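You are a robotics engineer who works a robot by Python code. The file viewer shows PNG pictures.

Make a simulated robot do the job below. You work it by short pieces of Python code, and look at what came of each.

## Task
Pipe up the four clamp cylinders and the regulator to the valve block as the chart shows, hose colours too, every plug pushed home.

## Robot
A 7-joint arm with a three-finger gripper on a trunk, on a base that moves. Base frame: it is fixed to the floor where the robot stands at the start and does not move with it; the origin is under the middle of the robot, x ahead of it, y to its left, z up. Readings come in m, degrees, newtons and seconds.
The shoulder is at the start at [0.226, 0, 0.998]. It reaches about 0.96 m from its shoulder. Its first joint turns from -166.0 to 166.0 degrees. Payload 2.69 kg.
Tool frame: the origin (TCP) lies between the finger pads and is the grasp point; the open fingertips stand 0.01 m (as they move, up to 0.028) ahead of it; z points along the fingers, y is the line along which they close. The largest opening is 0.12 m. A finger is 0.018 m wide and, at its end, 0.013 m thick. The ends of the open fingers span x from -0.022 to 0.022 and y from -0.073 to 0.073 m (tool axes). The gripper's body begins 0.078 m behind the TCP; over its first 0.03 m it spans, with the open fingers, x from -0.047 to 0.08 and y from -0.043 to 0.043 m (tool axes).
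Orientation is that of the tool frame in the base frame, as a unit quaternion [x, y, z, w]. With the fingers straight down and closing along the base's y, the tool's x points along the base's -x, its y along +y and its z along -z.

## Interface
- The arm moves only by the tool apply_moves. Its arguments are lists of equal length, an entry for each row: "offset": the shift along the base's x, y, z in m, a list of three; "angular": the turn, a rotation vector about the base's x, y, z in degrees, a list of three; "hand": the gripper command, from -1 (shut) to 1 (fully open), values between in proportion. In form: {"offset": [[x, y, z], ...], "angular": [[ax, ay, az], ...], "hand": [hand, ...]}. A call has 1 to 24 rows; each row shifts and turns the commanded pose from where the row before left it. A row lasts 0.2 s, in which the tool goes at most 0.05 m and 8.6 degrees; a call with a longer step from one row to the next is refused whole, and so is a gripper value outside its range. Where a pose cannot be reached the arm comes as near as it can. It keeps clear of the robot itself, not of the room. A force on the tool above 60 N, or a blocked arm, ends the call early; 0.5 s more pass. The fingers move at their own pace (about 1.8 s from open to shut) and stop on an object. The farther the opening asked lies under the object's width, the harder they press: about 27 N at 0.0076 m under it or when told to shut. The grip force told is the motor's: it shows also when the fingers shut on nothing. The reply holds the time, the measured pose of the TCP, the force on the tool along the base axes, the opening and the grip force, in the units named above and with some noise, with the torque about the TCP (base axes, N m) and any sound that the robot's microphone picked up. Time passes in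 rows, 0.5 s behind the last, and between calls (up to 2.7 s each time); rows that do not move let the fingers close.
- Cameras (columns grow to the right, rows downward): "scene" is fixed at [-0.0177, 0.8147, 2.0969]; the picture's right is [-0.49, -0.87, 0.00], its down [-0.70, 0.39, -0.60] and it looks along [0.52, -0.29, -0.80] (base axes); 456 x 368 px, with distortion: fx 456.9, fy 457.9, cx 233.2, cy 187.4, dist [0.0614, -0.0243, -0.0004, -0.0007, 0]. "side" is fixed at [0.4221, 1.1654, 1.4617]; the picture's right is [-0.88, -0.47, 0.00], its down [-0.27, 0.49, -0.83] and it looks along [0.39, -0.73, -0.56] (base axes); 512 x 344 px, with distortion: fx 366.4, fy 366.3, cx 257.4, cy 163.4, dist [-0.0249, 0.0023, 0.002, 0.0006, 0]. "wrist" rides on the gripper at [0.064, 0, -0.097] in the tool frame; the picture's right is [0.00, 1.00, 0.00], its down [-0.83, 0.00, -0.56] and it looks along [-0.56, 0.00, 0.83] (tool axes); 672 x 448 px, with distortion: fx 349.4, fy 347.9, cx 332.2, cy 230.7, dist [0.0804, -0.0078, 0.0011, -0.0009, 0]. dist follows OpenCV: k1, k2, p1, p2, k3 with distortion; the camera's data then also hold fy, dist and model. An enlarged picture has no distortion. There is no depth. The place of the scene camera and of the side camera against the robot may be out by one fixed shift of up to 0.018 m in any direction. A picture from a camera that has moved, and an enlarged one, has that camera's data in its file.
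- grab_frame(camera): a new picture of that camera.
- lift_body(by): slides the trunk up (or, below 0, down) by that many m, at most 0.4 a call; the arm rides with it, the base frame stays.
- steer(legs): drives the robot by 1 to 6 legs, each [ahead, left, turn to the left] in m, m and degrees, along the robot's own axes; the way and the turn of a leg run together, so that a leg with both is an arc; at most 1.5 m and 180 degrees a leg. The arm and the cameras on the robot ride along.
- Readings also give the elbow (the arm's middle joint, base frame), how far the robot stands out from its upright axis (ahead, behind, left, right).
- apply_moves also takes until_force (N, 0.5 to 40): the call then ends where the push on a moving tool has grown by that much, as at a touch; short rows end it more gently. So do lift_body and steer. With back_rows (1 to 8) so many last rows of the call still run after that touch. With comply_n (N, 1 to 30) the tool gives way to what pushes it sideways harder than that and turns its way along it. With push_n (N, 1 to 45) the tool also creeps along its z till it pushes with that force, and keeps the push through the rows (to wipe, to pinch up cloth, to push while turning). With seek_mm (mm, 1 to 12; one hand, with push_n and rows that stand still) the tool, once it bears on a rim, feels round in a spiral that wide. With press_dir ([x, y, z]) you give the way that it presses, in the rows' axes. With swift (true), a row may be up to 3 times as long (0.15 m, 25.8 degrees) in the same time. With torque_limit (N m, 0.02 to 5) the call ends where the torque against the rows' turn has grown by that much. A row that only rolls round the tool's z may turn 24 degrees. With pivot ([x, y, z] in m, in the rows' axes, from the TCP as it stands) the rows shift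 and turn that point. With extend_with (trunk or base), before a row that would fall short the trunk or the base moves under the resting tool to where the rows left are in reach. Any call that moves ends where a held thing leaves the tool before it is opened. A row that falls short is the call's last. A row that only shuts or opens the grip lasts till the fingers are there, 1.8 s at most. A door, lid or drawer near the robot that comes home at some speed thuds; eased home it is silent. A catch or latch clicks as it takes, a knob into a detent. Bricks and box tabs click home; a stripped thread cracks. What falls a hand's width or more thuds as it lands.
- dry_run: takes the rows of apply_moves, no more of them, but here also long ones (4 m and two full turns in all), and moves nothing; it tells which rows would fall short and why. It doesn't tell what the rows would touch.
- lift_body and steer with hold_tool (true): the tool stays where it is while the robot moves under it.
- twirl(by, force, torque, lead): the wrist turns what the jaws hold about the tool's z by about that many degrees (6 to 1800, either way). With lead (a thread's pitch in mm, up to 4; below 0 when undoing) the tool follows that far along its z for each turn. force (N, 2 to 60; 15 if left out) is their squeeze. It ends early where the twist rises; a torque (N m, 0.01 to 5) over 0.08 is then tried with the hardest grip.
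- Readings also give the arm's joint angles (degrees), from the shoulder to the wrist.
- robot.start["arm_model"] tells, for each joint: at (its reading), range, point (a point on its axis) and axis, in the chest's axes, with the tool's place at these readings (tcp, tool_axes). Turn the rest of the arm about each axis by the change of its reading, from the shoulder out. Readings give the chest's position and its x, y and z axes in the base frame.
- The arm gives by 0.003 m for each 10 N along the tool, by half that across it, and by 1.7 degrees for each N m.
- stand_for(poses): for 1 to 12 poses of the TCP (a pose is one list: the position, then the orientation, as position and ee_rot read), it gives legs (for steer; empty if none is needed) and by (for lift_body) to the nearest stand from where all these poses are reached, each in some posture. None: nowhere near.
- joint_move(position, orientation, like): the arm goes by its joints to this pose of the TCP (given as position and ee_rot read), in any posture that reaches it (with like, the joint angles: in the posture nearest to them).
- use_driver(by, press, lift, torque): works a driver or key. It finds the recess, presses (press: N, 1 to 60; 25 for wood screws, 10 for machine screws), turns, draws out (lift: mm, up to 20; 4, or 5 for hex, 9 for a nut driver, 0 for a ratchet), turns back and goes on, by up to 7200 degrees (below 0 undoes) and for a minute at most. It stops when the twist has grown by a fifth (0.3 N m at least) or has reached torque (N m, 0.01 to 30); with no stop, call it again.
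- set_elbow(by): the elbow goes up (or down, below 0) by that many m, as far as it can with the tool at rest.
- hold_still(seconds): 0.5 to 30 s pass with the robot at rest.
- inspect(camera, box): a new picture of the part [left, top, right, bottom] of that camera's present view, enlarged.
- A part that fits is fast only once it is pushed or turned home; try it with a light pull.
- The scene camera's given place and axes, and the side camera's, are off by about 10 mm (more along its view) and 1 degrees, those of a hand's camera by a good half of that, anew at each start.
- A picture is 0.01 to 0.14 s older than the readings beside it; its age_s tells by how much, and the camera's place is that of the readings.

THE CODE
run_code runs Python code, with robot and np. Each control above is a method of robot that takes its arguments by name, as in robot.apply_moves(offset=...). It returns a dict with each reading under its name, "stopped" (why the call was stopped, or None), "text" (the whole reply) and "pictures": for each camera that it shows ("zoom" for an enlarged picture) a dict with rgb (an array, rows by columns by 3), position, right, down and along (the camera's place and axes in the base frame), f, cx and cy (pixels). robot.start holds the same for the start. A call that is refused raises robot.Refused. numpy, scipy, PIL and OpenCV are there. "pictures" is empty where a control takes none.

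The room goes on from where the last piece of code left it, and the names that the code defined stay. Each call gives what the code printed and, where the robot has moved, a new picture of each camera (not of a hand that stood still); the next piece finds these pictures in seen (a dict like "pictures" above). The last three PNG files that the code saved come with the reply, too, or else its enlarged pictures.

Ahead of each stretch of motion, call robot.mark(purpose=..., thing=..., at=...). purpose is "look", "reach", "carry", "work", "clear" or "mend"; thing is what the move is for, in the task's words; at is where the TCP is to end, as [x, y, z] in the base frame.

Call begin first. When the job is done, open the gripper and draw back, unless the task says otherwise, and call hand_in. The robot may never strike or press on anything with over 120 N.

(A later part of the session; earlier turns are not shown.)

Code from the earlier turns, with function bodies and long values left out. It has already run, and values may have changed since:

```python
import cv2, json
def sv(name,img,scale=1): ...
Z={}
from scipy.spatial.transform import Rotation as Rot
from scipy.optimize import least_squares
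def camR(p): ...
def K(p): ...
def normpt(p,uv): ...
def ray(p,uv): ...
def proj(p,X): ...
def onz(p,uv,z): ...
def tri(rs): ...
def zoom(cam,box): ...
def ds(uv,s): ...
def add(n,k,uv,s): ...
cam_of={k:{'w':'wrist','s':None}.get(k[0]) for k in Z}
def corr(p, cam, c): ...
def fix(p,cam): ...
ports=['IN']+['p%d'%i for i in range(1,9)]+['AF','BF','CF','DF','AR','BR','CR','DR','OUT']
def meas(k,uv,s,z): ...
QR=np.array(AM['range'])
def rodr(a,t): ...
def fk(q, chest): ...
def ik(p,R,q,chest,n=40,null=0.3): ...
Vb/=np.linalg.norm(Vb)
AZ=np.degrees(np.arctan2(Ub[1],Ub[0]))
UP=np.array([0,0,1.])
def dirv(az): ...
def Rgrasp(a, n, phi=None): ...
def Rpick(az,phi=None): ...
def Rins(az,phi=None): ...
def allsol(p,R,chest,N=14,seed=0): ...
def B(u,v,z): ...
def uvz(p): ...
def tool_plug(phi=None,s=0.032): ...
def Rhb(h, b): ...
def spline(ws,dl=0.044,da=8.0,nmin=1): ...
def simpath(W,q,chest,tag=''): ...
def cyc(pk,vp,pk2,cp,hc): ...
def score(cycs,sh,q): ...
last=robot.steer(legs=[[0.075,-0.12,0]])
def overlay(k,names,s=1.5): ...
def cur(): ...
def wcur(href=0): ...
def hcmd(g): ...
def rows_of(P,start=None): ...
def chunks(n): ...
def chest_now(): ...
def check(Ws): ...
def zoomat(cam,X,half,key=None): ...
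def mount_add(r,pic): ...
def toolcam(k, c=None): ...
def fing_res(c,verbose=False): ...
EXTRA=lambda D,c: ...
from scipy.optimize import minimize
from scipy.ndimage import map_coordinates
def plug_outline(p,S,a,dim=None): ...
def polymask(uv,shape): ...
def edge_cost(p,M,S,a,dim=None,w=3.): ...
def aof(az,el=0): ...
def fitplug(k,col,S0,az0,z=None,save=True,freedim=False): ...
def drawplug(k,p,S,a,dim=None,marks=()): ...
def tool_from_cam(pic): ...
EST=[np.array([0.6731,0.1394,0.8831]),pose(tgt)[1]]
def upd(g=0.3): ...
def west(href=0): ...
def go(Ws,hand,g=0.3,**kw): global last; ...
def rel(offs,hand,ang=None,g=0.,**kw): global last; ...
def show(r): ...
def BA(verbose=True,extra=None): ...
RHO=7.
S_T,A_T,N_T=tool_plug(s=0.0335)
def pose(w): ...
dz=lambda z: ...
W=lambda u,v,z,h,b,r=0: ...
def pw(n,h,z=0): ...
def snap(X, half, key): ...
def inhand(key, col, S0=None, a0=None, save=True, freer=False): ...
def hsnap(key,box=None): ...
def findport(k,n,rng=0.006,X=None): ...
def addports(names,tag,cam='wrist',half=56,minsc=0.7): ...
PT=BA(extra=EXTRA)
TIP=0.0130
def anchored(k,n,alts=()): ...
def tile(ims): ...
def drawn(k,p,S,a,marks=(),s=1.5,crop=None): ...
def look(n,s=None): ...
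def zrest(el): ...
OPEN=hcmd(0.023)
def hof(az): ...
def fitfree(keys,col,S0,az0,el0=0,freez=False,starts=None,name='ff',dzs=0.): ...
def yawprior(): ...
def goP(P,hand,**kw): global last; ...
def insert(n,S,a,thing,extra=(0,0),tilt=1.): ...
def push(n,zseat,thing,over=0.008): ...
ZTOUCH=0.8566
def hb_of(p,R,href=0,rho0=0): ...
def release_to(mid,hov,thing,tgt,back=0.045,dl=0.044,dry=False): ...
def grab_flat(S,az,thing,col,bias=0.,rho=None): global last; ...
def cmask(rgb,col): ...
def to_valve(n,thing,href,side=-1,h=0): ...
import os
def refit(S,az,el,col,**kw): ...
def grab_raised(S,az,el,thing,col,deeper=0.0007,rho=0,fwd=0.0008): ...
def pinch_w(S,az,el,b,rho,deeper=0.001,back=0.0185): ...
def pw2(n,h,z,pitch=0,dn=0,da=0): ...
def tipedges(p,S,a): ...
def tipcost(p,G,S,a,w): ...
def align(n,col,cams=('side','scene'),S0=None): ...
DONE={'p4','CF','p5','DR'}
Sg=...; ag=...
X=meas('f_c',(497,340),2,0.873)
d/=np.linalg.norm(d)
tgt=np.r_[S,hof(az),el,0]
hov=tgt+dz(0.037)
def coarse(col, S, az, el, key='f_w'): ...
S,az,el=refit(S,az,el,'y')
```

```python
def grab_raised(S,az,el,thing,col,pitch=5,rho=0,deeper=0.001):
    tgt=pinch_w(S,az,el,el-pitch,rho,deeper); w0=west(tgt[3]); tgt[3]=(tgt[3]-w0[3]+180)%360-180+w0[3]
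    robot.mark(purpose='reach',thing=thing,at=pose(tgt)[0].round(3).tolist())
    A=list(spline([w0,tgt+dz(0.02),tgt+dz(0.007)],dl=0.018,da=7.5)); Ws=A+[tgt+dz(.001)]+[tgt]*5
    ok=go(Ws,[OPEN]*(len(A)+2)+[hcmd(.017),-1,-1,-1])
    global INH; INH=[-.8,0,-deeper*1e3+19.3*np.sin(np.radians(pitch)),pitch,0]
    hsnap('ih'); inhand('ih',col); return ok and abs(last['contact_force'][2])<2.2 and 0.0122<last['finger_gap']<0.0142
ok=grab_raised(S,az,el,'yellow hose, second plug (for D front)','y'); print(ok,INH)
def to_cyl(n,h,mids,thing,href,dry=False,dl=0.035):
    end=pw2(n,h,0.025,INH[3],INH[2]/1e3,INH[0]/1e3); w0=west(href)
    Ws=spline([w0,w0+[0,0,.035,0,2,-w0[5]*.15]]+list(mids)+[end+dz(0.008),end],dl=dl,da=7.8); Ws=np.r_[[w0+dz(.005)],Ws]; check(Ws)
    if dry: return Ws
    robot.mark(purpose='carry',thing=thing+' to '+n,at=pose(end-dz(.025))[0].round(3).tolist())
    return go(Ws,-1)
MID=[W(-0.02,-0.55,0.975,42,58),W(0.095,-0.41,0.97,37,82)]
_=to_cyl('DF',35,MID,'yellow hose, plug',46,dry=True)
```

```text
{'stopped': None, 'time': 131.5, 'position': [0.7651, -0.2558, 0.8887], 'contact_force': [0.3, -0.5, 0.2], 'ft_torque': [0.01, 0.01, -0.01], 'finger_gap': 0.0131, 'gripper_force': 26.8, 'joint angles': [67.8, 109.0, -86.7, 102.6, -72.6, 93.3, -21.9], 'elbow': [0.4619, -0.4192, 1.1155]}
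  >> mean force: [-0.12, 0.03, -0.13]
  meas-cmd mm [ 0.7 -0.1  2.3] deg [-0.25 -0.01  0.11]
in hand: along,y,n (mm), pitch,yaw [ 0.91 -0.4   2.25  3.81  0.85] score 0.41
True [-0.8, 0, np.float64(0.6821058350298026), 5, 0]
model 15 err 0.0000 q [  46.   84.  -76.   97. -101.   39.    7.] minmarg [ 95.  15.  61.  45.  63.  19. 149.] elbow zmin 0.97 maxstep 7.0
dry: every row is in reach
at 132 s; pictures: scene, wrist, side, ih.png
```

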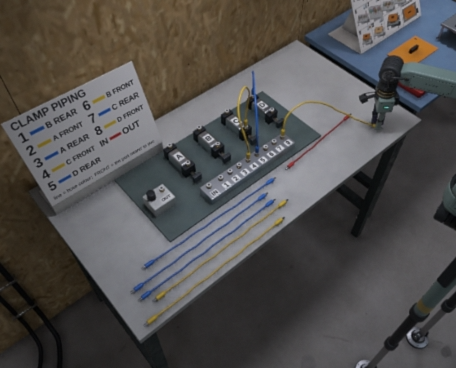

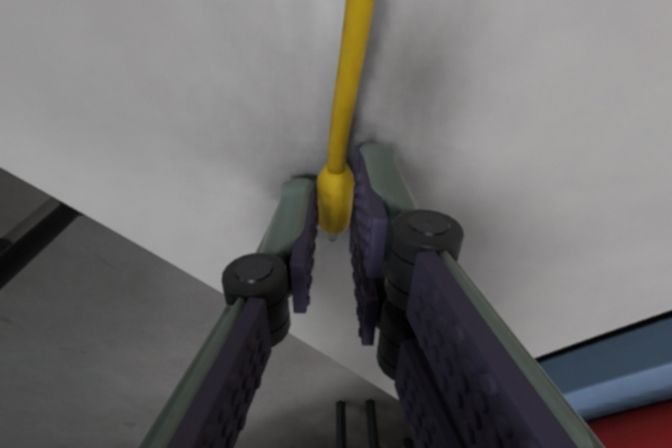

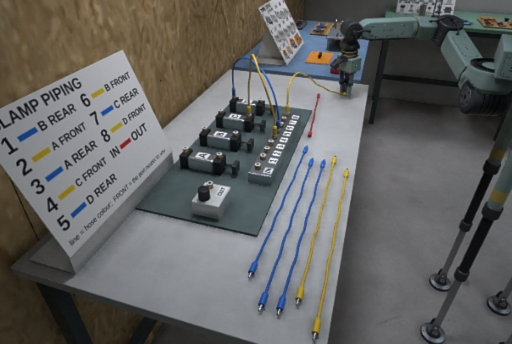

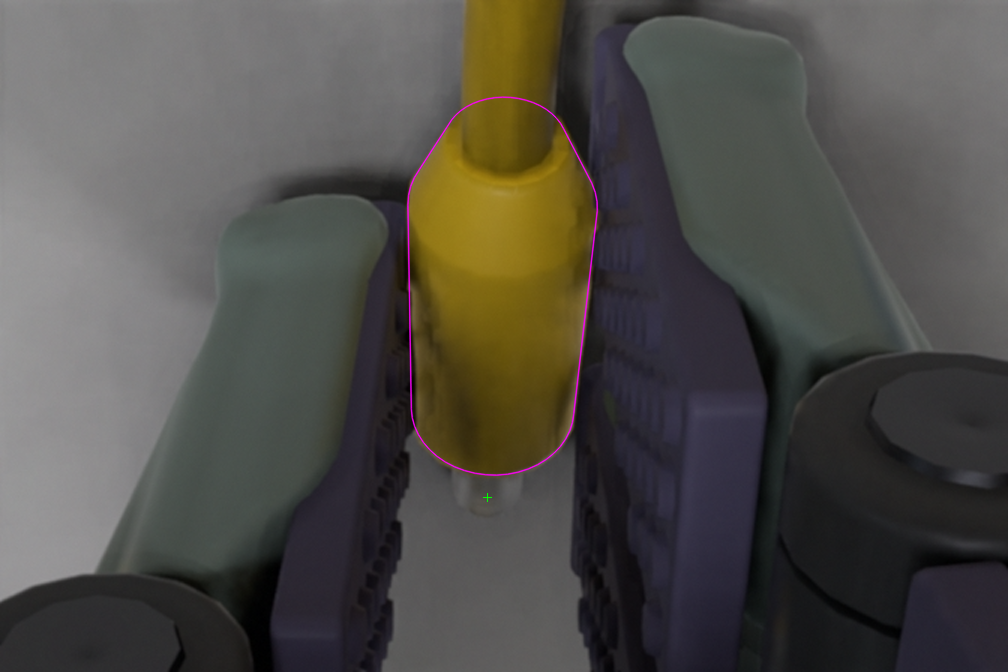

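```python
if to_cyl('DF',35,MID,'yellow hose, plug',46): Sg,ag=align('DF','y',S0=INH)
```

```text
model 15 err 0.0000 q [  46.   84.  -76.   97. -101.   39.    7.] minmarg [ 95.  15.  61.  45.  63.  19. 149.] elbow zmin 0.97 maxstep 7.0
dry: every row is in reach
{'stopped': None, 'time': 135.0, 'position': [0.9763, 0.0474, 0.9638], 'contact_force': [-0.4, 0.4, -0.4], 'ft_torque': [0.0, 0.0, 0.01], 'finger_gap': 0.0128, 'gripper_force': 26.6, 'joint angles': [47.3, 91.5, -82.1, 97.2, -94.7, 32.0, 8.1], 'elbow': [0.5726, -0.3556, 1.014]}
  meas-cmd mm [ 1.8 -0.8 -0.5] deg [0.17 0.17 0.07]
  anchor al_wrist DF shift mm [-0.4 -1.  -0.5] sc 0.82
  no anchor in al_side
  anchor al_scene DF shift mm [ 0.   0.5 -0.3] sc 1.13
in hand along,y,n mm / pitch,yaw [-0.31  0.04  0.93  4.76 -0.77] scores [0.23, 0.32, 0.23]
tip - hole: n -0.6 y 1.1 z 10.8 mm; lean n -0.2 y 0.7 deg
at 135 s; pictures: scene, wrist, side, al.png
```

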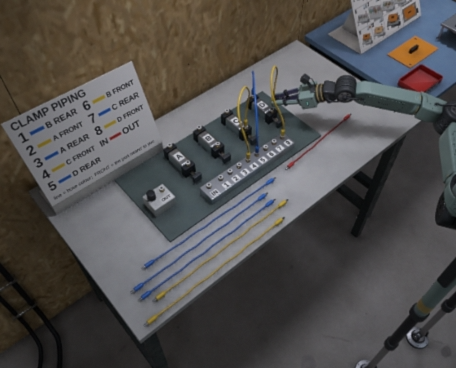

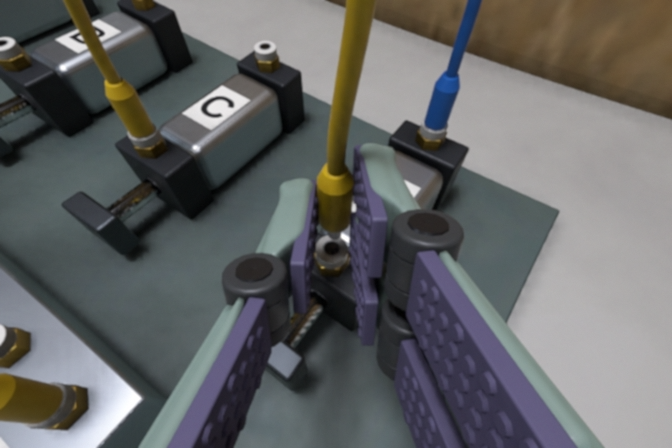

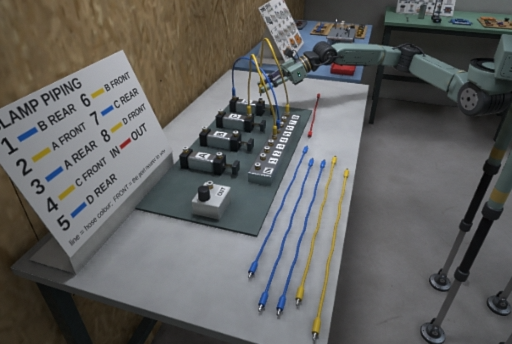

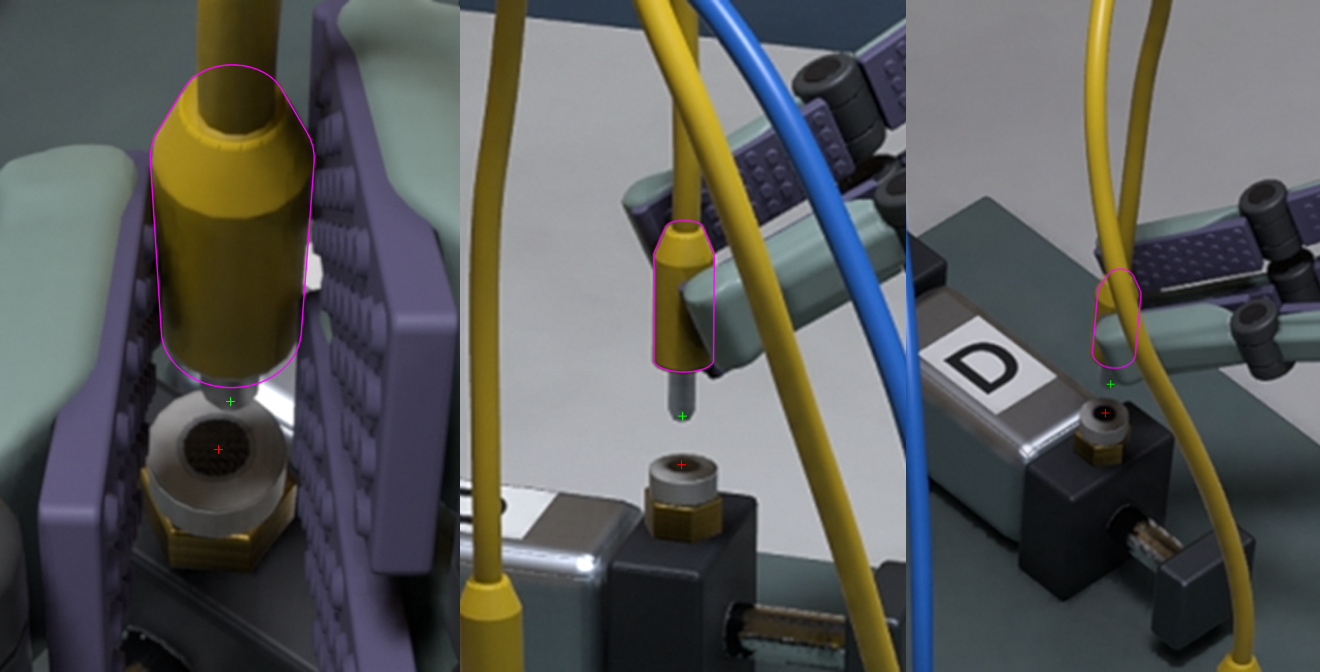

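```python
ok=insert('DF',Sg,ag,'yellow hose plug',extra=(-0.6,-0.1),tilt=0.); DONE.add('DF')
```

```text
{'stopped': None, 'time': 137.0, 'position': [0.9739, 0.0479, 0.9456], 'contact_force': [1.2, 0.9, 3.2], 'ft_torque': [0.11, -0.1, 0.03], 'finger_gap': 0.0128, 'gripper_force': 26.8, 'joint angles': [47.5, 90.0, -83.6, 98.0, -97.3, 30.4, 9.1], 'elbow': [0.5697, -0.361, 1.0006]}
  to go mm 5.2
{'stopped': None, 'time': 138.8, 'position': [0.974, 0.0484, 0.9389], 'contact_force': [0.3, -1.5, 12.6], 'ft_torque': [0.22, -0.18, -0.05], 'finger_gap': 0.0128, 'gripper_force': 26.9, 'joint angles': [47.7, 89.1, -84.2, 98.3, -98.9, 29.3, 9.6], 'elbow': [0.5689, -0.3608, 0.9899]}
  >> heard: snap
  meas-cmd mm [-0.2 -0.4  6.5]
  to go mm -1.5 SNAP
{'stopped': None, 'time': 139.9, 'position': [0.9744, 0.0487, 0.9394], 'contact_force': [2.9, -1.6, -0.9], 'ft_torque': [0.05, -0.09, -0.06], 'finger_gap': 0.0128, 'gripper_force': 26.9, 'joint angles': [47.5, 89.7, -84.0, 98.1, -98.0, 30.3, 9.6], 'elbow': [0.57, -0.3592, 0.9993]}
  >> mean force: [3.15, -1.26, -0.75]
  meas-cmd mm [ 0.2 -0.1 -2.7]
at 140 s; pictures: scene, wrist, side, look.png
```

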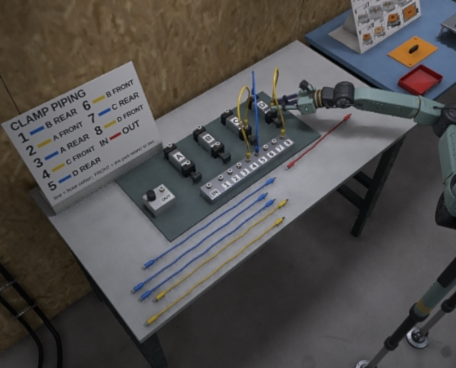

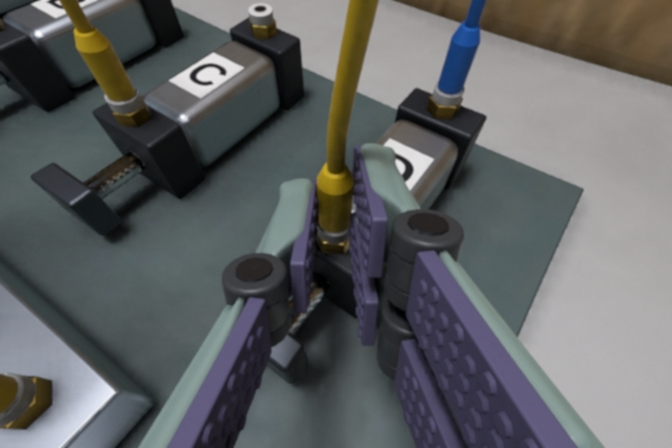

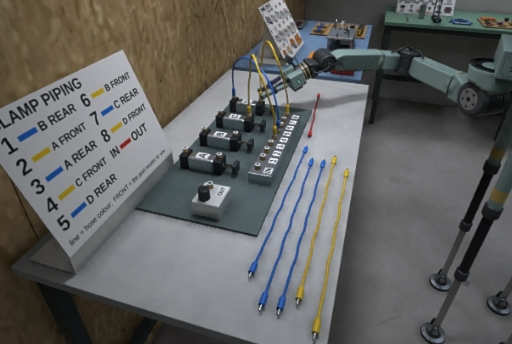

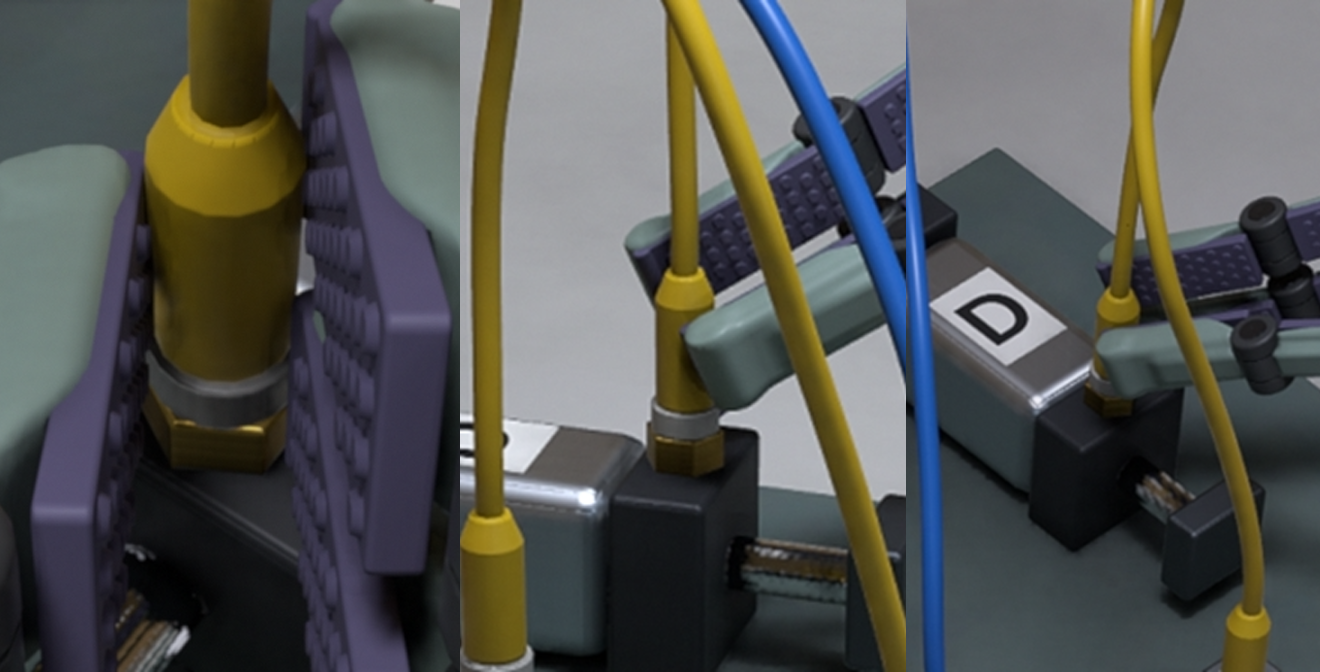

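```python
def cyc2(pk,vp,fr,cp,hc,mids=()):
    a=W(*pk[:2],.857,pk[2],0,7); b=pw(vp,0); u,v,_=uvz(PT[vp]); d_=np.array([fr[0]-u,fr[1]-v]); d_/=np.linalg.norm(d_); h=np.degrees(np.arctan2(-d_[1],-d_[0]))
    c=W(u+fr[2]*d_[0],v+fr[2]*d_[1],.856,h,14); d=pw2(cp,hc,0,5); up=dz(.05); back=lambda w: w+np.r_[-0.07*dirv(AZ+w[3])+[0,0,.03],0,0,0]
    return [a+up,a,a+up,b+up,b,back(b),c+up,c,c+up]+list(mids)+[d+up*2,d,back(d)+up]
LEFT=[cyc2((-.099,-.2,90),'p7',(-.085,.33,.395),'CR',-55,[W(-.02,-.12,1.18,-75,40),W(.14,-.25,1.2,-60,70)]),cyc2((-.19,-.17,90),'p6',(-.19,.36,.395),'BF',-25),cyc2((-.13,-.14,90),'p1',(-.13,.39,.395),'BR',-45),cyc2((-.16,-.14,90),'p3',(-.16,.39,.395),'AR',-25),cyc2((-.23,-.11,90),'p2',(-.23,.42,.395),'AF',-20),cyc2((-.094,-.28,-90),'IN',(-.1,-.4,.24),'OUT',0)]
for sh in [(.2,.3),(.2,.38),(.15,.35),(.23,.35),(.2,.25)]:
    print('L',sh,[score([c],sh,[31,115,-94,106,-74,101,-19] if i<5 else [73,111,-86,120,-53,68,132]) [0] for i,c in enumerate(LEFT)],*score(LEFT,sh,[31,115,-94,106,-74,101,-19]))
```

```text
L (0.2, 0.3) [np.float64(2.102), np.float64(0.0), np.float64(0.0), np.float64(0.0), np.float64(0.0), np.float64(0.0)] 2.147 [ 0.  0. 22.  0. 37.  0.  0.] 0.79
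L (0.2, 0.38) [np.float64(2.245), np.float64(0.0), np.float64(0.0), np.float64(0.0), np.float64(0.0), np.float64(0.0)] 2.245 [ 0.  0. 22.  0. 35.  0.  0.] 0.8
L (0.15, 0.35) [np.float64(0.192), np.float64(0.0), np.float64(0.0), np.float64(0.0), np.float64(0.0), np.float64(0.034)] 1.985 [ 0.  0. 26.  0. 11.  0.  0.] 0.79
L (0.23, 0.35) [np.float64(2.255), np.float64(0.0), np.float64(0.0), np.float64(0.0), np.float64(0.0), np.float64(0.006)] 2.255 [ 0.  0. 22.  0. 34.  0.  0.] 0.79
L (0.2, 0.25) [np.float64(0.109), np.float64(0.0), np.float64(0.0), np.float64(0.0), np.float64(0.0), np.float64(0.0)] 0.109 [77.  0. 31.  3.  5.  0. 32.] 0.91
at 140 s; pictures: none, as the robot has not moved
```

```python
robot.mark(purpose='work',thing='yellow hose plug in D front: light pull to check',at=(EST[0]).round(3).tolist())
rel([[0,0,.0022],[0,0,0],[0,0,0]],-1)
EST[0][2]+=0
def push(n,zseat,thing,over=0.008):
    d=EST[0][2]-zseat+over; k=int(np.ceil(d/0.0018))
    r=rel([[0,0,-d/k]]*k,-1,until_force=25); sn='snap' in r['text'] or 'click' in r['text']; print('  to go mm %.1f'%((r['position'][2]-zseat)*1e3),'SNAP' if sn else 'no snap')
    if not sn: look(n); return False
    robot.mark(purpose='work',thing=thing+': light pull to check',at=[round(float(v),3) for v in (EST[0][0],EST[0][1],zseat+.002)])
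    d=(r['position'][2]+zseat)/2+0.0038-EST[0][2]
    r=rel([[0,0,d*.5],[0,0,d*.3],[0,0,d*.2],[0,0,0],[0,0,0]],-1); look(n); return True
if last['contact_force'][2]<-1.5:
    hov=W(-0.10,-0.585,0.915,90,0,RHO)
    release_to([W(0.0,-0.5,0.965,55,52,2)],hov,'next blue hose (for port 7)',hov)
    zoomat('side',B(.1,-.28,1.03),75,'ar_s'); zoomat('scene',B(.1,-.28,1.03),62,'ar_c'); sv('ar_s.png',Z['ar_s']['rgb'],2); sv('ar_c.png',Z['ar_c']['rgb'],2)
```

```text
{'stopped': None, 'time': 140.6, 'position': [0.9735, 0.0485, 0.9399], 'contact_force': [1.6, -1.2, -5.6], 'ft_torque': [-0.09, 0.04, -0.03], 'finger_gap': 0.0128, 'gripper_force': 26.8, 'joint angles': [47.4, 89.9, -83.9, 98.0, -97.7, 30.8, 9.5], 'elbow': [0.5745, -0.358, 0.9964]}
  >> mean force: [1.66, -0.98, -5.24]
  meas-cmd mm [-0.7 -0.3 -4.4]
model 15 err 0.0000 q [ 50. 113. -83. 103. -85. 100. -46.] minmarg [106.  11.  64.  41.  68.  15. 126.] elbow zmin 1.00 maxstep 13.0
dry: every row is in reach
{'stopped': None, 'time': 141.7, 'position': [0.9669, 0.0397, 0.9412], 'contact_force': [-0.3, 1.1, 0.0], 'ft_torque': [-0.01, -0.01, -0.05], 'finger_gap': 0.0228, 'gripper_force': 0.1, 'joint angles': [49.4, 89.6, -83.9, 100.1, -98.4, 30.3, 9.8], 'elbow': [0.5655, -0.3696, 0.997]}
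  meas-cmd mm [ 1.1 -0.5 -2.1]
{'stopped': None, 'time': 145.3, 'position': [0.8126, -0.1433, 0.94], 'contact_force': [-1.0, 0.3, -1.8], 'ft_torque': [-0.02, 0.03, 0.0], 'finger_gap': 0.0228, 'gripper_force': 0.1, 'joint angles': [50.2, 114.9, -84.5, 103.4, -83.1, 97.5, -46.4], 'elbow': [0.5345, -0.3444, 1.1494]}
  meas-cmd mm [-2.   1.1 -1. ] deg [-0.26  0.11 -0.04]
at 145 s; pictures: scene, wrist, side, ar_s.png, ar_c.png
```

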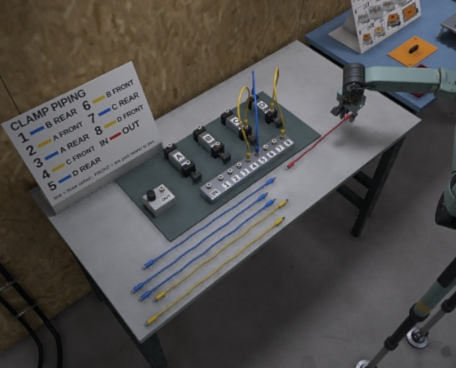

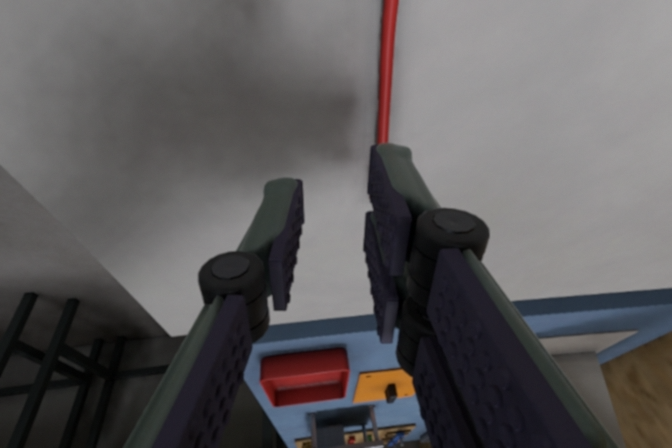

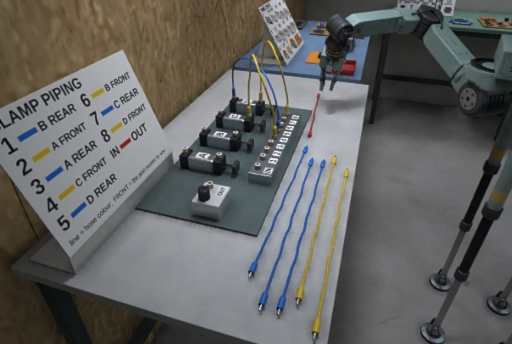

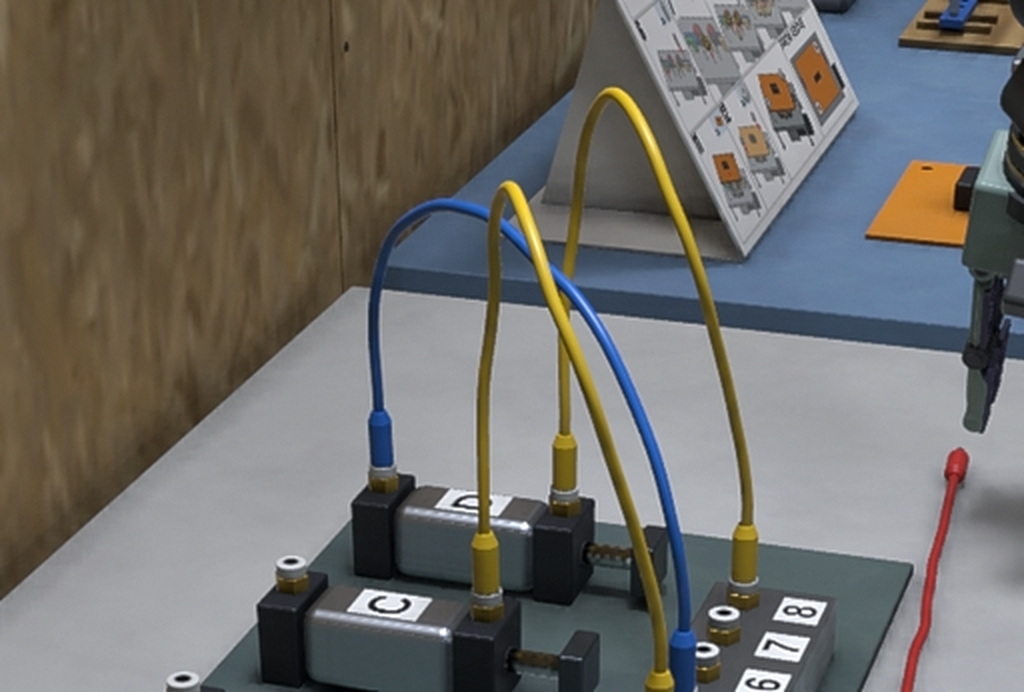

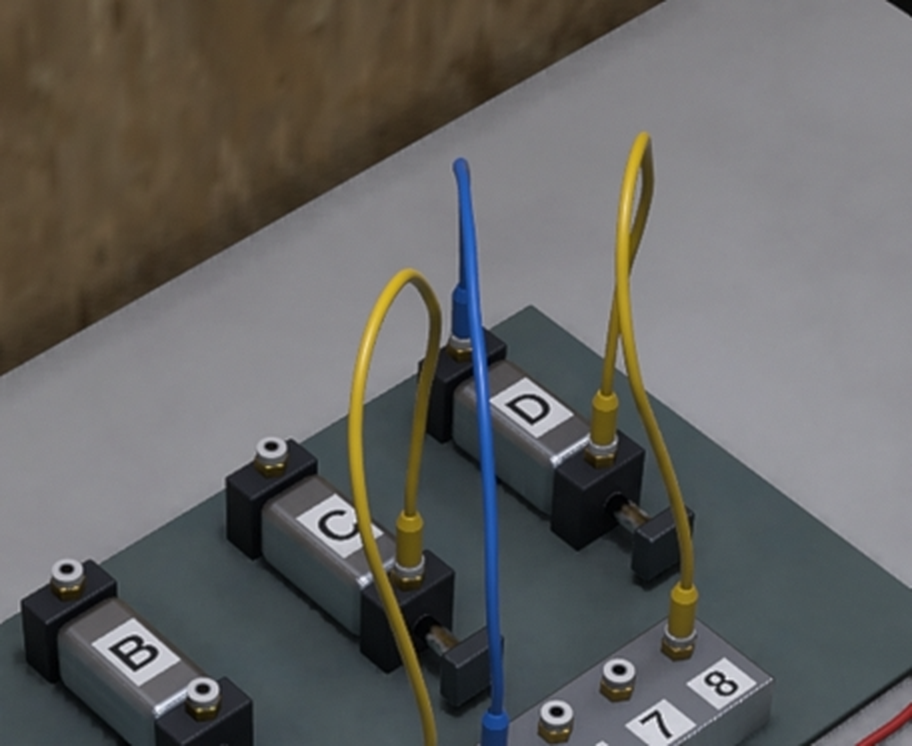

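```python
from scipy.interpolate import CubicSpline
from scipy.spatial import cKDTree
def dense(P,n=300):
    P=np.array(P,float); s=np.r_[0,np.cumsum(np.linalg.norm(np.diff(P,axis=0),axis=1))]; return CubicSpline(s,P)(np.linspace(0,s[-1],n))
def arch0(n1,n2,L=0.455):
    a=PT[n1]+[0,0,.03]; b=PT[n2]+[0,0,.03]; t=np.linspace(0,1,9)[:,None]
    for H in np.arange(.05,.3,.002):
        P=a+(b-a)*(1-np.cos(np.pi*t))/2+UP*H*np.sin(np.pi*t)
        if np.linalg.norm(np.diff(dense(P),axis=0),axis=1).sum()>L: return P
def fitarch(n1,n2,lines):
    P0=arch0(n1,n2); V=[(fix(Z[k],cam_of[k]),dense([ds(q,2) for q in pl],120)) for k,pl in lines]
    def res(x):
        P=np.r_[P0[:1],x.reshape(-1,3),P0[-1:]]; C=dense(P,400); r=[]
        for p,Q in V:
            d,_=cKDTree(proj(p,C)).query(Q); r+=list(d/2)
        seg=np.linalg.norm(np.diff(P,axis=0),axis=1); r+=list((seg-0.455/8*.99)/0.003); r+=list(((x-P0[1:-1].ravel())/0.04)); return np.array(r)
    s=least_squares(res,P0[1:-1].ravel(),x_scale=.01,diff_step=1e-3,max_nfev=40); P=np.r_[P0[:1],s.x.reshape(-1,3),P0[-1:]]
    print(n1,n2,round(s.cost,1),[tuple(uvz(p).round(3).tolist()) for p in P]); return dense(P,80)
ARCH={}
ARCH['CF']=fitarch('p4','CF',[('ar_s',[(660,672),(648,580),(618,480),(580,370),(545,275),(522,205),(508,186),(496,205),(494,280),(486,380),(484,530)]),('ar_c',[(429,740),(408,650),(375,560),(357,470),(360,380),(380,305),(408,274),(432,305),(428,380),(411,512)])])
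ARCH['DR']=fitarch('p5','DR',[('ar_s',[(683,630),(676,540),(650,440),(610,345),(560,280),(500,222),(445,204),(400,228),(377,300),(378,408)]),('ar_c',[(496,712),(491,550),(483,400),(471,260),(461,162),(461,220),(461,285)])])
ARCH['DF']=fitarch('p8','DF',[('ar_s',[(746,522),(735,420),(708,300),(672,190),(640,120),(612,92),(588,130),(574,230),(565,340),(564,432)]),('ar_c',[(686,585),(675,500),(645,410),(625,310),(626,210),(643,136),(648,190),(622,280),(606,390)])])
```

```text
p4 CF 105.9 [(-0.0, -0.173, 0.933), (0.01, -0.166, 0.996), (0.031, -0.166, 1.059), (0.062, -0.218, 1.077), (0.093, -0.239, 1.124), (0.086, -0.203, 1.088), (0.093, -0.21, 1.036), (0.1, -0.218, 0.983), (0.11, -0.26, 0.946)]
p5 DR 11.2 [(0.0, -0.214, 0.933), (0.008, -0.217, 0.988), (0.03, -0.231, 1.036), (0.067, -0.259, 1.069), (0.111, -0.291, 1.087), (0.154, -0.328, 1.08), (0.191, -0.36, 1.052), (0.208, -0.378, 1.002), (0.213, -0.39, 0.946)]
p8 DF 132.1 [(-0.0, -0.337, 0.933), (0.006, -0.327, 0.994), (0.018, -0.312, 1.053), (0.038, -0.31, 1.11), (0.074, -0.312, 1.159), (0.091, -0.366, 1.132), (0.104, -0.392, 1.076), (0.108, -0.386, 1.011), (0.11, -0.39, 0.946)]
at 145 s; pictures: none, as the robot has not moved
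```

```python
def dtwarch(l1,l2,n=45):
    (k1,a),(k2,b)=l1,l2; p1=fix(Z[k1],cam_of[k1]); p2=fix(Z[k2],cam_of[k2])
    R1=[ray(p1,ds(q,2)) for q in dense(a,n)]; R2=[ray(p2,ds(q,2)) for q in dense(b,n)]
    X=np.zeros((n,n,3)); C=np.zeros((n,n))
    for i in range(n):
        for j in range(n): X[i,j],e=tri([R1[i],R2[j]]); C[i,j]=(e[0]*1e3)**2+.3
    D=np.full((n,n),1e18); D[0,0]=0; Bk={}
    for i in range(n):
        for j in range(n):
            for di,dj in ((1,1),(1,2),(2,1),(1,3),(3,1)):
                if i>=di and j>=dj:
                    c=D[i-di,j-dj]+C[i,j]*(di+dj)/2+(np.linalg.norm(X[i,j]-X[i-di,j-dj])*1e3)**2/(di+dj)*.02
                    if c<D[i,j]: D[i,j]=c; Bk[i,j]=(i-di,j-dj)
    q=(n-1,n-1); P=[X[q]]
    while q!=(0,0): q=Bk[q]; P.append(X[q])
    P=np.array(P[::-1]); print('len %.3f'%np.linalg.norm(np.diff(P,axis=0),axis=1).sum(),[tuple(uvz(p).round(3).tolist()) for p in P[::3]]); return P
ARCH['CF']=dtwarch(('ar_s',[(660,672),(648,580),(618,480),(580,370),(545,275),(522,205),(508,186),(496,205),(494,280),(486,380),(484,530)]),('ar_c',[(431,748),(408,650),(375,560),(357,470),(360,380),(380,305),(408,274),(432,305),(428,380),(411,512)]))
ARCH['DF']=dtwarch(('ar_s',[(746,522),(735,420),(708,300),(672,190),(640,120),(612,92),(588,130),(574,230),(565,340),(564,432)]),('ar_c',[(686,585),(675,500),(645,410),(625,310),(626,210),(643,136),(648,190),(622,280),(606,390)]))
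```

```text
len 0.464 [(0.002, -0.177, 0.93), (0.004, -0.171, 0.97), (0.01, -0.167, 0.998), (0.018, -0.162, 1.025), (0.026, -0.159, 1.05), (0.034, -0.159, 1.073), (0.044, -0.164, 1.094), (0.054, -0.173, 1.112), (0.072, -0.198, 1.127), (0.102, -0.25, 1.102), (0.107, -0.268, 1.06), (0.108, -0.265, 1.033), (0.11, -0.257, 1.007), (0.111, -0.252, 0.978)]
len 0.472 [(-0.0, -0.337, 0.933), (0.004, -0.336, 0.963), (0.008, -0.329, 0.994), (0.011, -0.315, 1.032), (0.018, -0.309, 1.059), (0.026, -0.308, 1.083), (0.038, -0.314, 1.105), (0.053, -0.329, 1.122), (0.077, -0.355, 1.132), (0.1, -0.389, 1.097), (0.109, -0.402, 1.049), (0.11, -0.397, 1.023), (0.109, -0.384, 0.999), (0.109, -0.383, 0.968)]
at 145 s; pictures: none, as the robot has not moved
```

```python
def segd(P,a,b):
    t=np.clip((P-a)@(b-a)/((b-a)@(b-a)+1e-12),0,1); return np.linalg.norm(P-a-t[:,None]*(b-a),axis=1).min()
def clear(q,chest,skip=()):
    p,R,J,pts=fk(q,chest); T=lambda x,y,z: p+R@[x,y,z]; out=(9,'')
    caps=[('upper',pts[1],pts[3],.06),('fore',pts[3],pts[5],.047),('wrist',pts[5],pts[5],.06),('hand',T(0,0,-.2),T(0,0,-.115),.052),('fing',T(0,0,-.07),T(0,0,.005),.03),('cam',T(.07,0,-.1),T(.05,0,-.13),.026)]
    for k,A in ARCH.items():
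        if k in skip: continue
        for nm,a,b,r in caps:
            d=segd(A,a,b)-r-.003
            if d<out[0]: out=(d,nm+'-'+k)
    return out
def simpath(W_,q,chest,tag='',verbose=True):
    Q=[];E=[];EL=[];C=[]
    for w in W_:
        p,R=pose(w); q,e,pts=ik(p,R,q,chest,12,0.5); Q.append(q);E.append(e);EL.append(pts[3]);C.append(clear(q,chest))
    Q=np.array(Q); i=int(np.argmin([c[0] for c in C]))
    if verbose: print(tag,len(W_),'err %.4f'%max(E),'q',Q[-1].round(0),'minmarg',np.minimum(Q-QR[:,0],QR[:,1]-Q).min(0).round(0),'elbow zmin %.2f'%min(e[2] for e in EL),'clear %.3f %s row %d'%(C[i][0],C[i][1],i))
    return q
for k in ARCH: ARCH[k]=dense(ARCH[k],120)
c=LEFT[0]
for sh in [(.2,.3,1.0),(.2,.3,1.03),(.22,.36,1.03),(.24,.3,1.03)]:
    ch=([sh[0]-.1,sh[1],sh[2]],0); print(sh)
    q,e,_=ik(*pose(c[0]),np.array(last['joint angles']),ch,60)
    q=simpath(spline(c[:5]),q,ch,' ins'); q=simpath(spline(c[4:8]),q,ch,' pick')
    end=pw2('CR',-58,0.0,5)
    q=simpath(spline([c[7],c[8],W(-.09,-.08,1.03,-62,55),W(-.05,-.24,1.14,-50,75),W(.08,-.28,1.17,-50,80),W(.2,-.265,1.14,-58,82),end+dz(.1),end]),q,ch,' carry')
```

```text
(0.2, 0.3, 1.0)
 ins 19 err 0.0000 q [  80.   76.  -80.  110. -127.   37.   27.] minmarg [ 84.  14.  59.  37.  37.  16. 119.] elbow zmin 0.92 clear 0.014 fing-DF row 17
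 pick 17 err 0.0000 q [ 24. 103. -87.  81. -74.  92. 130.] minmarg [73. 14. 60. 18. 34. 12. 42.] elbow zmin 0.92 clear 0.041 fing-DF row 0
 carry 23 err 0.0414 q [   8.   99. -110.   31. -134.   70.   84.] minmarg [110.   2.  37.  10.  28.   5.  43.] elbow zmin 1.04 clear 0.018 hand-CF row 18
(0.2, 0.3, 1.03)
 ins 19 err 0.0000 q [  81.   72.  -81.  110. -130.   36.   26.] minmarg [ 83.  16.  56.  37.  34.  18. 120.] elbow zmin 0.92 clear 0.014 fing-DF row 17
 pick 17 err 0.0000 q [ 24. 101. -88.  83. -76.  90. 131.] minmarg [73. 17. 59. 17. 29. 14. 41.] elbow zmin 0.93 clear 0.041 fing-DF row 0
 carry 23 err 0.0331 q [   8.   96. -111.   32. -135.   69.   87.] minmarg [109.   4.  36.  11.  28.   7.  42.] elbow zmin 1.06 clear 0.021 hand-CF row 18
(0.22, 0.36, 1.03)
 ins 19 err 0.0000 q [  87.   74.  -82.  107. -116.   32.   13.] minmarg [ 77.  16.  58.  40.  48.  19. 115.] elbow zmin 0.93 clear 0.014 fing-DF row 17
 pick 17 err 0.0000 q [ 34. 101. -87.  92. -75.  89. 130.] minmarg [66. 17. 60. 16. 35. 15. 42.] elbow zmin 0.94 clear 0.041 fing-DF row 0
 carry 23 err 0.0000 q [  20.   99. -109.   48. -138.   70.   90.] minmarg [99.  5. 38. 21. 26.  9. 43.] elbow zmin 1.07 clear 0.031 hand-CF row 19
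(0.24, 0.3, 1.03)
 ins 19 err 0.0000 q [  87.   70.  -82.  117. -130.   39.   25.] minmarg [ 77.  15.  58.  30.  34.  18. 124.] elbow zmin 0.91 clear 0.014 fing-DF row 17
 pick 17 err 0.0000 q [ 28. 101. -88.  92. -75.  88. 137.] minmarg [66. 16. 59. 10. 29. 14. 35.] elbow zmin 0.92 clear 0.041 fing-DF row 0
 carry 23 err 0.0000 q [  18.  100. -109.   55. -138.   78.   95.] minmarg [104.   3.  38.  35.  26.   6.  36.] elbow zmin 1.08 clear 0.029 fore-CF row 22
at 145 s; pictures: none, as the robot has not moved
```

```python
print(last['chest position'],last['robot x, y, heading'])
S=PT['b1i']+TIP*Vb; zoomat('side',S,22,'f_s2'); S,az=fitplug('f_s2','b',S,AZ-90,save=False)
tgt=np.r_[S[:2],ZTOUCH,hof(az),0,RHO]; hov=tgt+dz(0.035)
robot.mark(purpose='reach',thing='blue hose, first plug (for port 7)',at=pose(tgt)[0].round(3).tolist())
last=robot.steer(legs=[[-0.079,0.46,0]]); show(last); print(last['chest position'],last['robot x, y, heading']); upd(1.); print(uvz(west(90)[:3]),west(90)[3:])
Ws=spline([west(90),hov],dl=0.03); check(Ws)
if not last['stopped']:
    go(Ws,OPEN,g=0.5); snap(tgt[:3],110,'f_w'); S,az=fitplug('f_w','b',S,az)
```

```text
[0.202, -0.1196, 0.9962] [0.0758, -0.1173, 0.1]
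fit f_s2 [0.7526 0.2129 0.8552] uv [-0.097  -0.2007  0.8552] h 89.2 score 0.51 []
{'stopped': None, 'time': 149.6, 'position': [0.7349, 0.3184, 0.9393], 'contact_force': [0.0, 0.1, 0.1], 'ft_torque': [0.01, 0.03, -0.01], 'finger_gap': 0.0228, 'gripper_force': 0.0, 'joint angles': [50.4, 114.9, -84.5, 103.5, -83.1, 97.4, -46.4], 'elbow': [0.4542, 0.1177, 1.1509]}
[0.1231, 0.3476, 0.9967] [-0.0056, 0.3481, -0.5]
[-0.0916 -0.1156  0.9134] [ 8.95173655e+01 -7.12650903e-02  7.09688184e+00]
model 3 err 0.0000 q [ 59. 109. -84. 103. -89.  96. -55.] minmarg [105.  12.  63.  43.  75.  17. 117.] elbow zmin 1.12 clear 0.068 fing-CF row 1
dry: every row is in reach
{'stopped': None, 'time': 150.8, 'position': [0.7465, 0.2339, 0.9204], 'contact_force': [-0.1, 0.2, 0.2], 'ft_torque': [0.03, 0.0, 0.01], 'finger_gap': 0.0228, 'gripper_force': 0.1, 'joint angles': [59.1, 112.1, -85.9, 102.5, -87.1, 93.8, -55.9], 'elbow': [0.4192, 0.0753, 1.135]}
  meas-cmd mm [0.8 0.1 2.8] deg [ 0.03 -0.    0.35]
fit f_w [0.7522 0.2127 0.8552] uv [-0.0975 -0.2008  0.8552] h 87.6 score 0.36 []
at 151 s; pictures: scene, wrist, side, f_w.png
```

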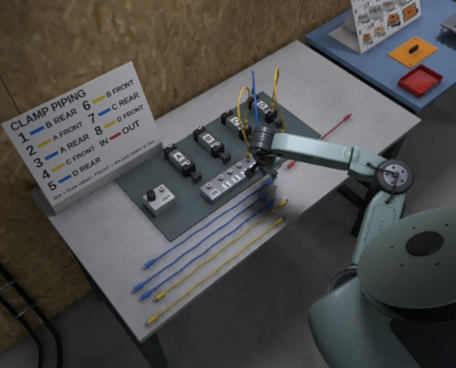

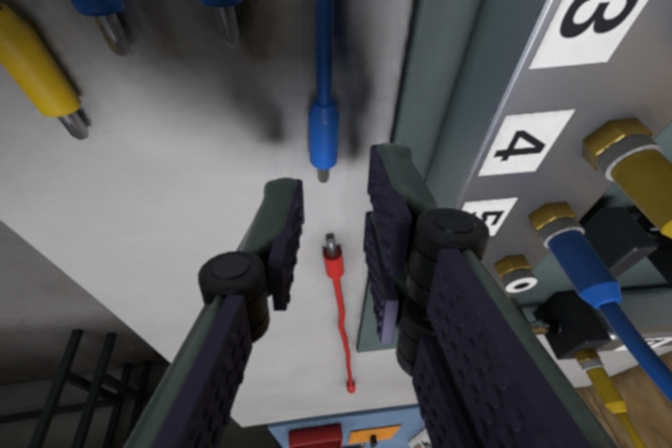

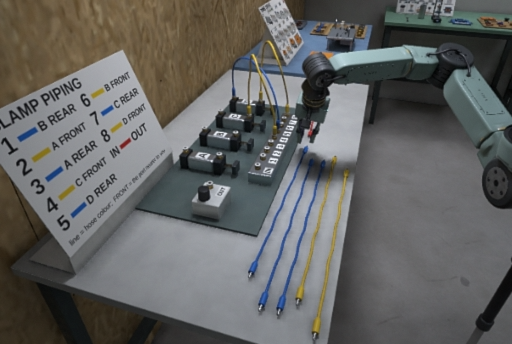

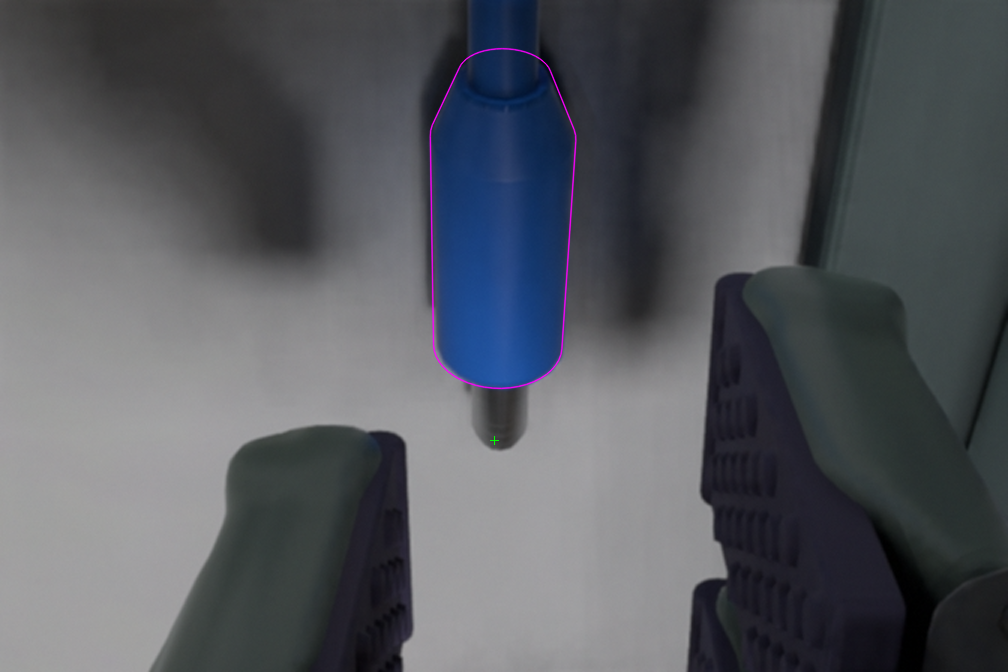

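```python
def cmask(rgb,col):
    f=rgb.astype(float); R_,G_,B_=f[...,0],f[...,1],f[...,2]; s=f.sum(2)+25
    if col=='y': return np.clip(((np.minimum(R_,G_*1.15)-B_)/s-0.05)/0.16,0,1)
    if col=='b': return np.clip((np.minimum(G_-R_,(B_-G_)*.8)/s-0.004)/0.055,0,1)
    return np.clip(((R_-np.maximum(G_,B_))/s-0.05)/0.16,0,1)
S,az=fitplug('f_w','b',S,az+1,save=False)
if grab_flat(S,az,'blue hose, first plug (for port 7)','b'):
    if to_valve('p7','blue hose, plug',90): Sg,ag=align('p7','b')
```

```text
fit f_w [0.7524 0.2127 0.8552] uv [-0.0972 -0.2009  0.8552] h 88.5 score 0.53 []
{'stopped': None, 'time': 151.8, 'position': [0.7455, 0.2331, 0.8881], 'contact_force': [0.5, 0.4, -0.5], 'ft_torque': [-0.02, -0.01, 0.0], 'finger_gap': 0.0228, 'gripper_force': 0.1, 'joint angles': [58.7, 110.0, -88.9, 104.2, -89.6, 91.8, -53.2], 'elbow': [0.4296, 0.0749, 1.1195]}
  meas-cmd mm [-0.4  0.3  1.5] deg [0.25 0.03 0.18]
{'stopped': None, 'time': 155.6, 'position': [0.7456, 0.2334, 0.8824], 'contact_force': [2.0, -0.1, 2.2], 'ft_torque': [0.04, -0.07, -0.04], 'finger_gap': 0.0129, 'gripper_force': 26.8, 'joint angles': [58.7, 109.6, -89.4, 104.4, -90.2, 91.2, -52.8], 'elbow': [0.4297, 0.0738, 1.1168]}
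  >> mean force: [1.39, -0.15, 2.38] | a touch in row 8; it went on from row 10
  touch height vs expected mm -0.2
in hand: along,y,n (mm), pitch,yaw [ 1.14  0.07  0.48 -0.55 -0.67] score 0.42
model 19 err 0.0000 q [  86.   82.  -80.  109. -114.   33.   20.] minmarg [ 76.  15.  59.  38.  50.  17. 113.] elbow zmin 0.95 clear 0.015 fing-DF row 18
dry: every row is in reach
{'stopped': None, 'time': 159.7, 'position': [0.8404, 0.1325, 0.947], 'contact_force': [-0.1, 0.1, -0.6], 'ft_torque': [0.0, -0.02, 0.01], 'finger_gap': 0.0129, 'gripper_force': 26.5, 'joint angles': [86.1, 83.4, -81.0, 109.2, -113.3, 31.6, 20.9], 'elbow': [0.2803, -0.0104, 0.9613]}
  meas-cmd mm [ 0.6 -0.3 -2.4] deg [0.18 0.16 0.18]
  anchor al_wrist p7 shift mm [-0.7  0.  -0.5] sc 1.20
  anchor al_side p7 shift mm [0.3 0.1 0. ] sc 1.29
  anchor al_scene p7 shift mm [-0.1  0.5 -0.4] sc 1.48
in hand along,y,n mm / pitch,yaw [ 1.07 -0.03  0.76 -0.34 -0.49] scores [0.46, 0.19, 0.18]
tip - hole: n 0.1 y -0.0 z 9.7 mm; lean n -0.4 y 0.4 deg
at 163 s; pictures: scene, wrist, side, ih.png, al.png
```

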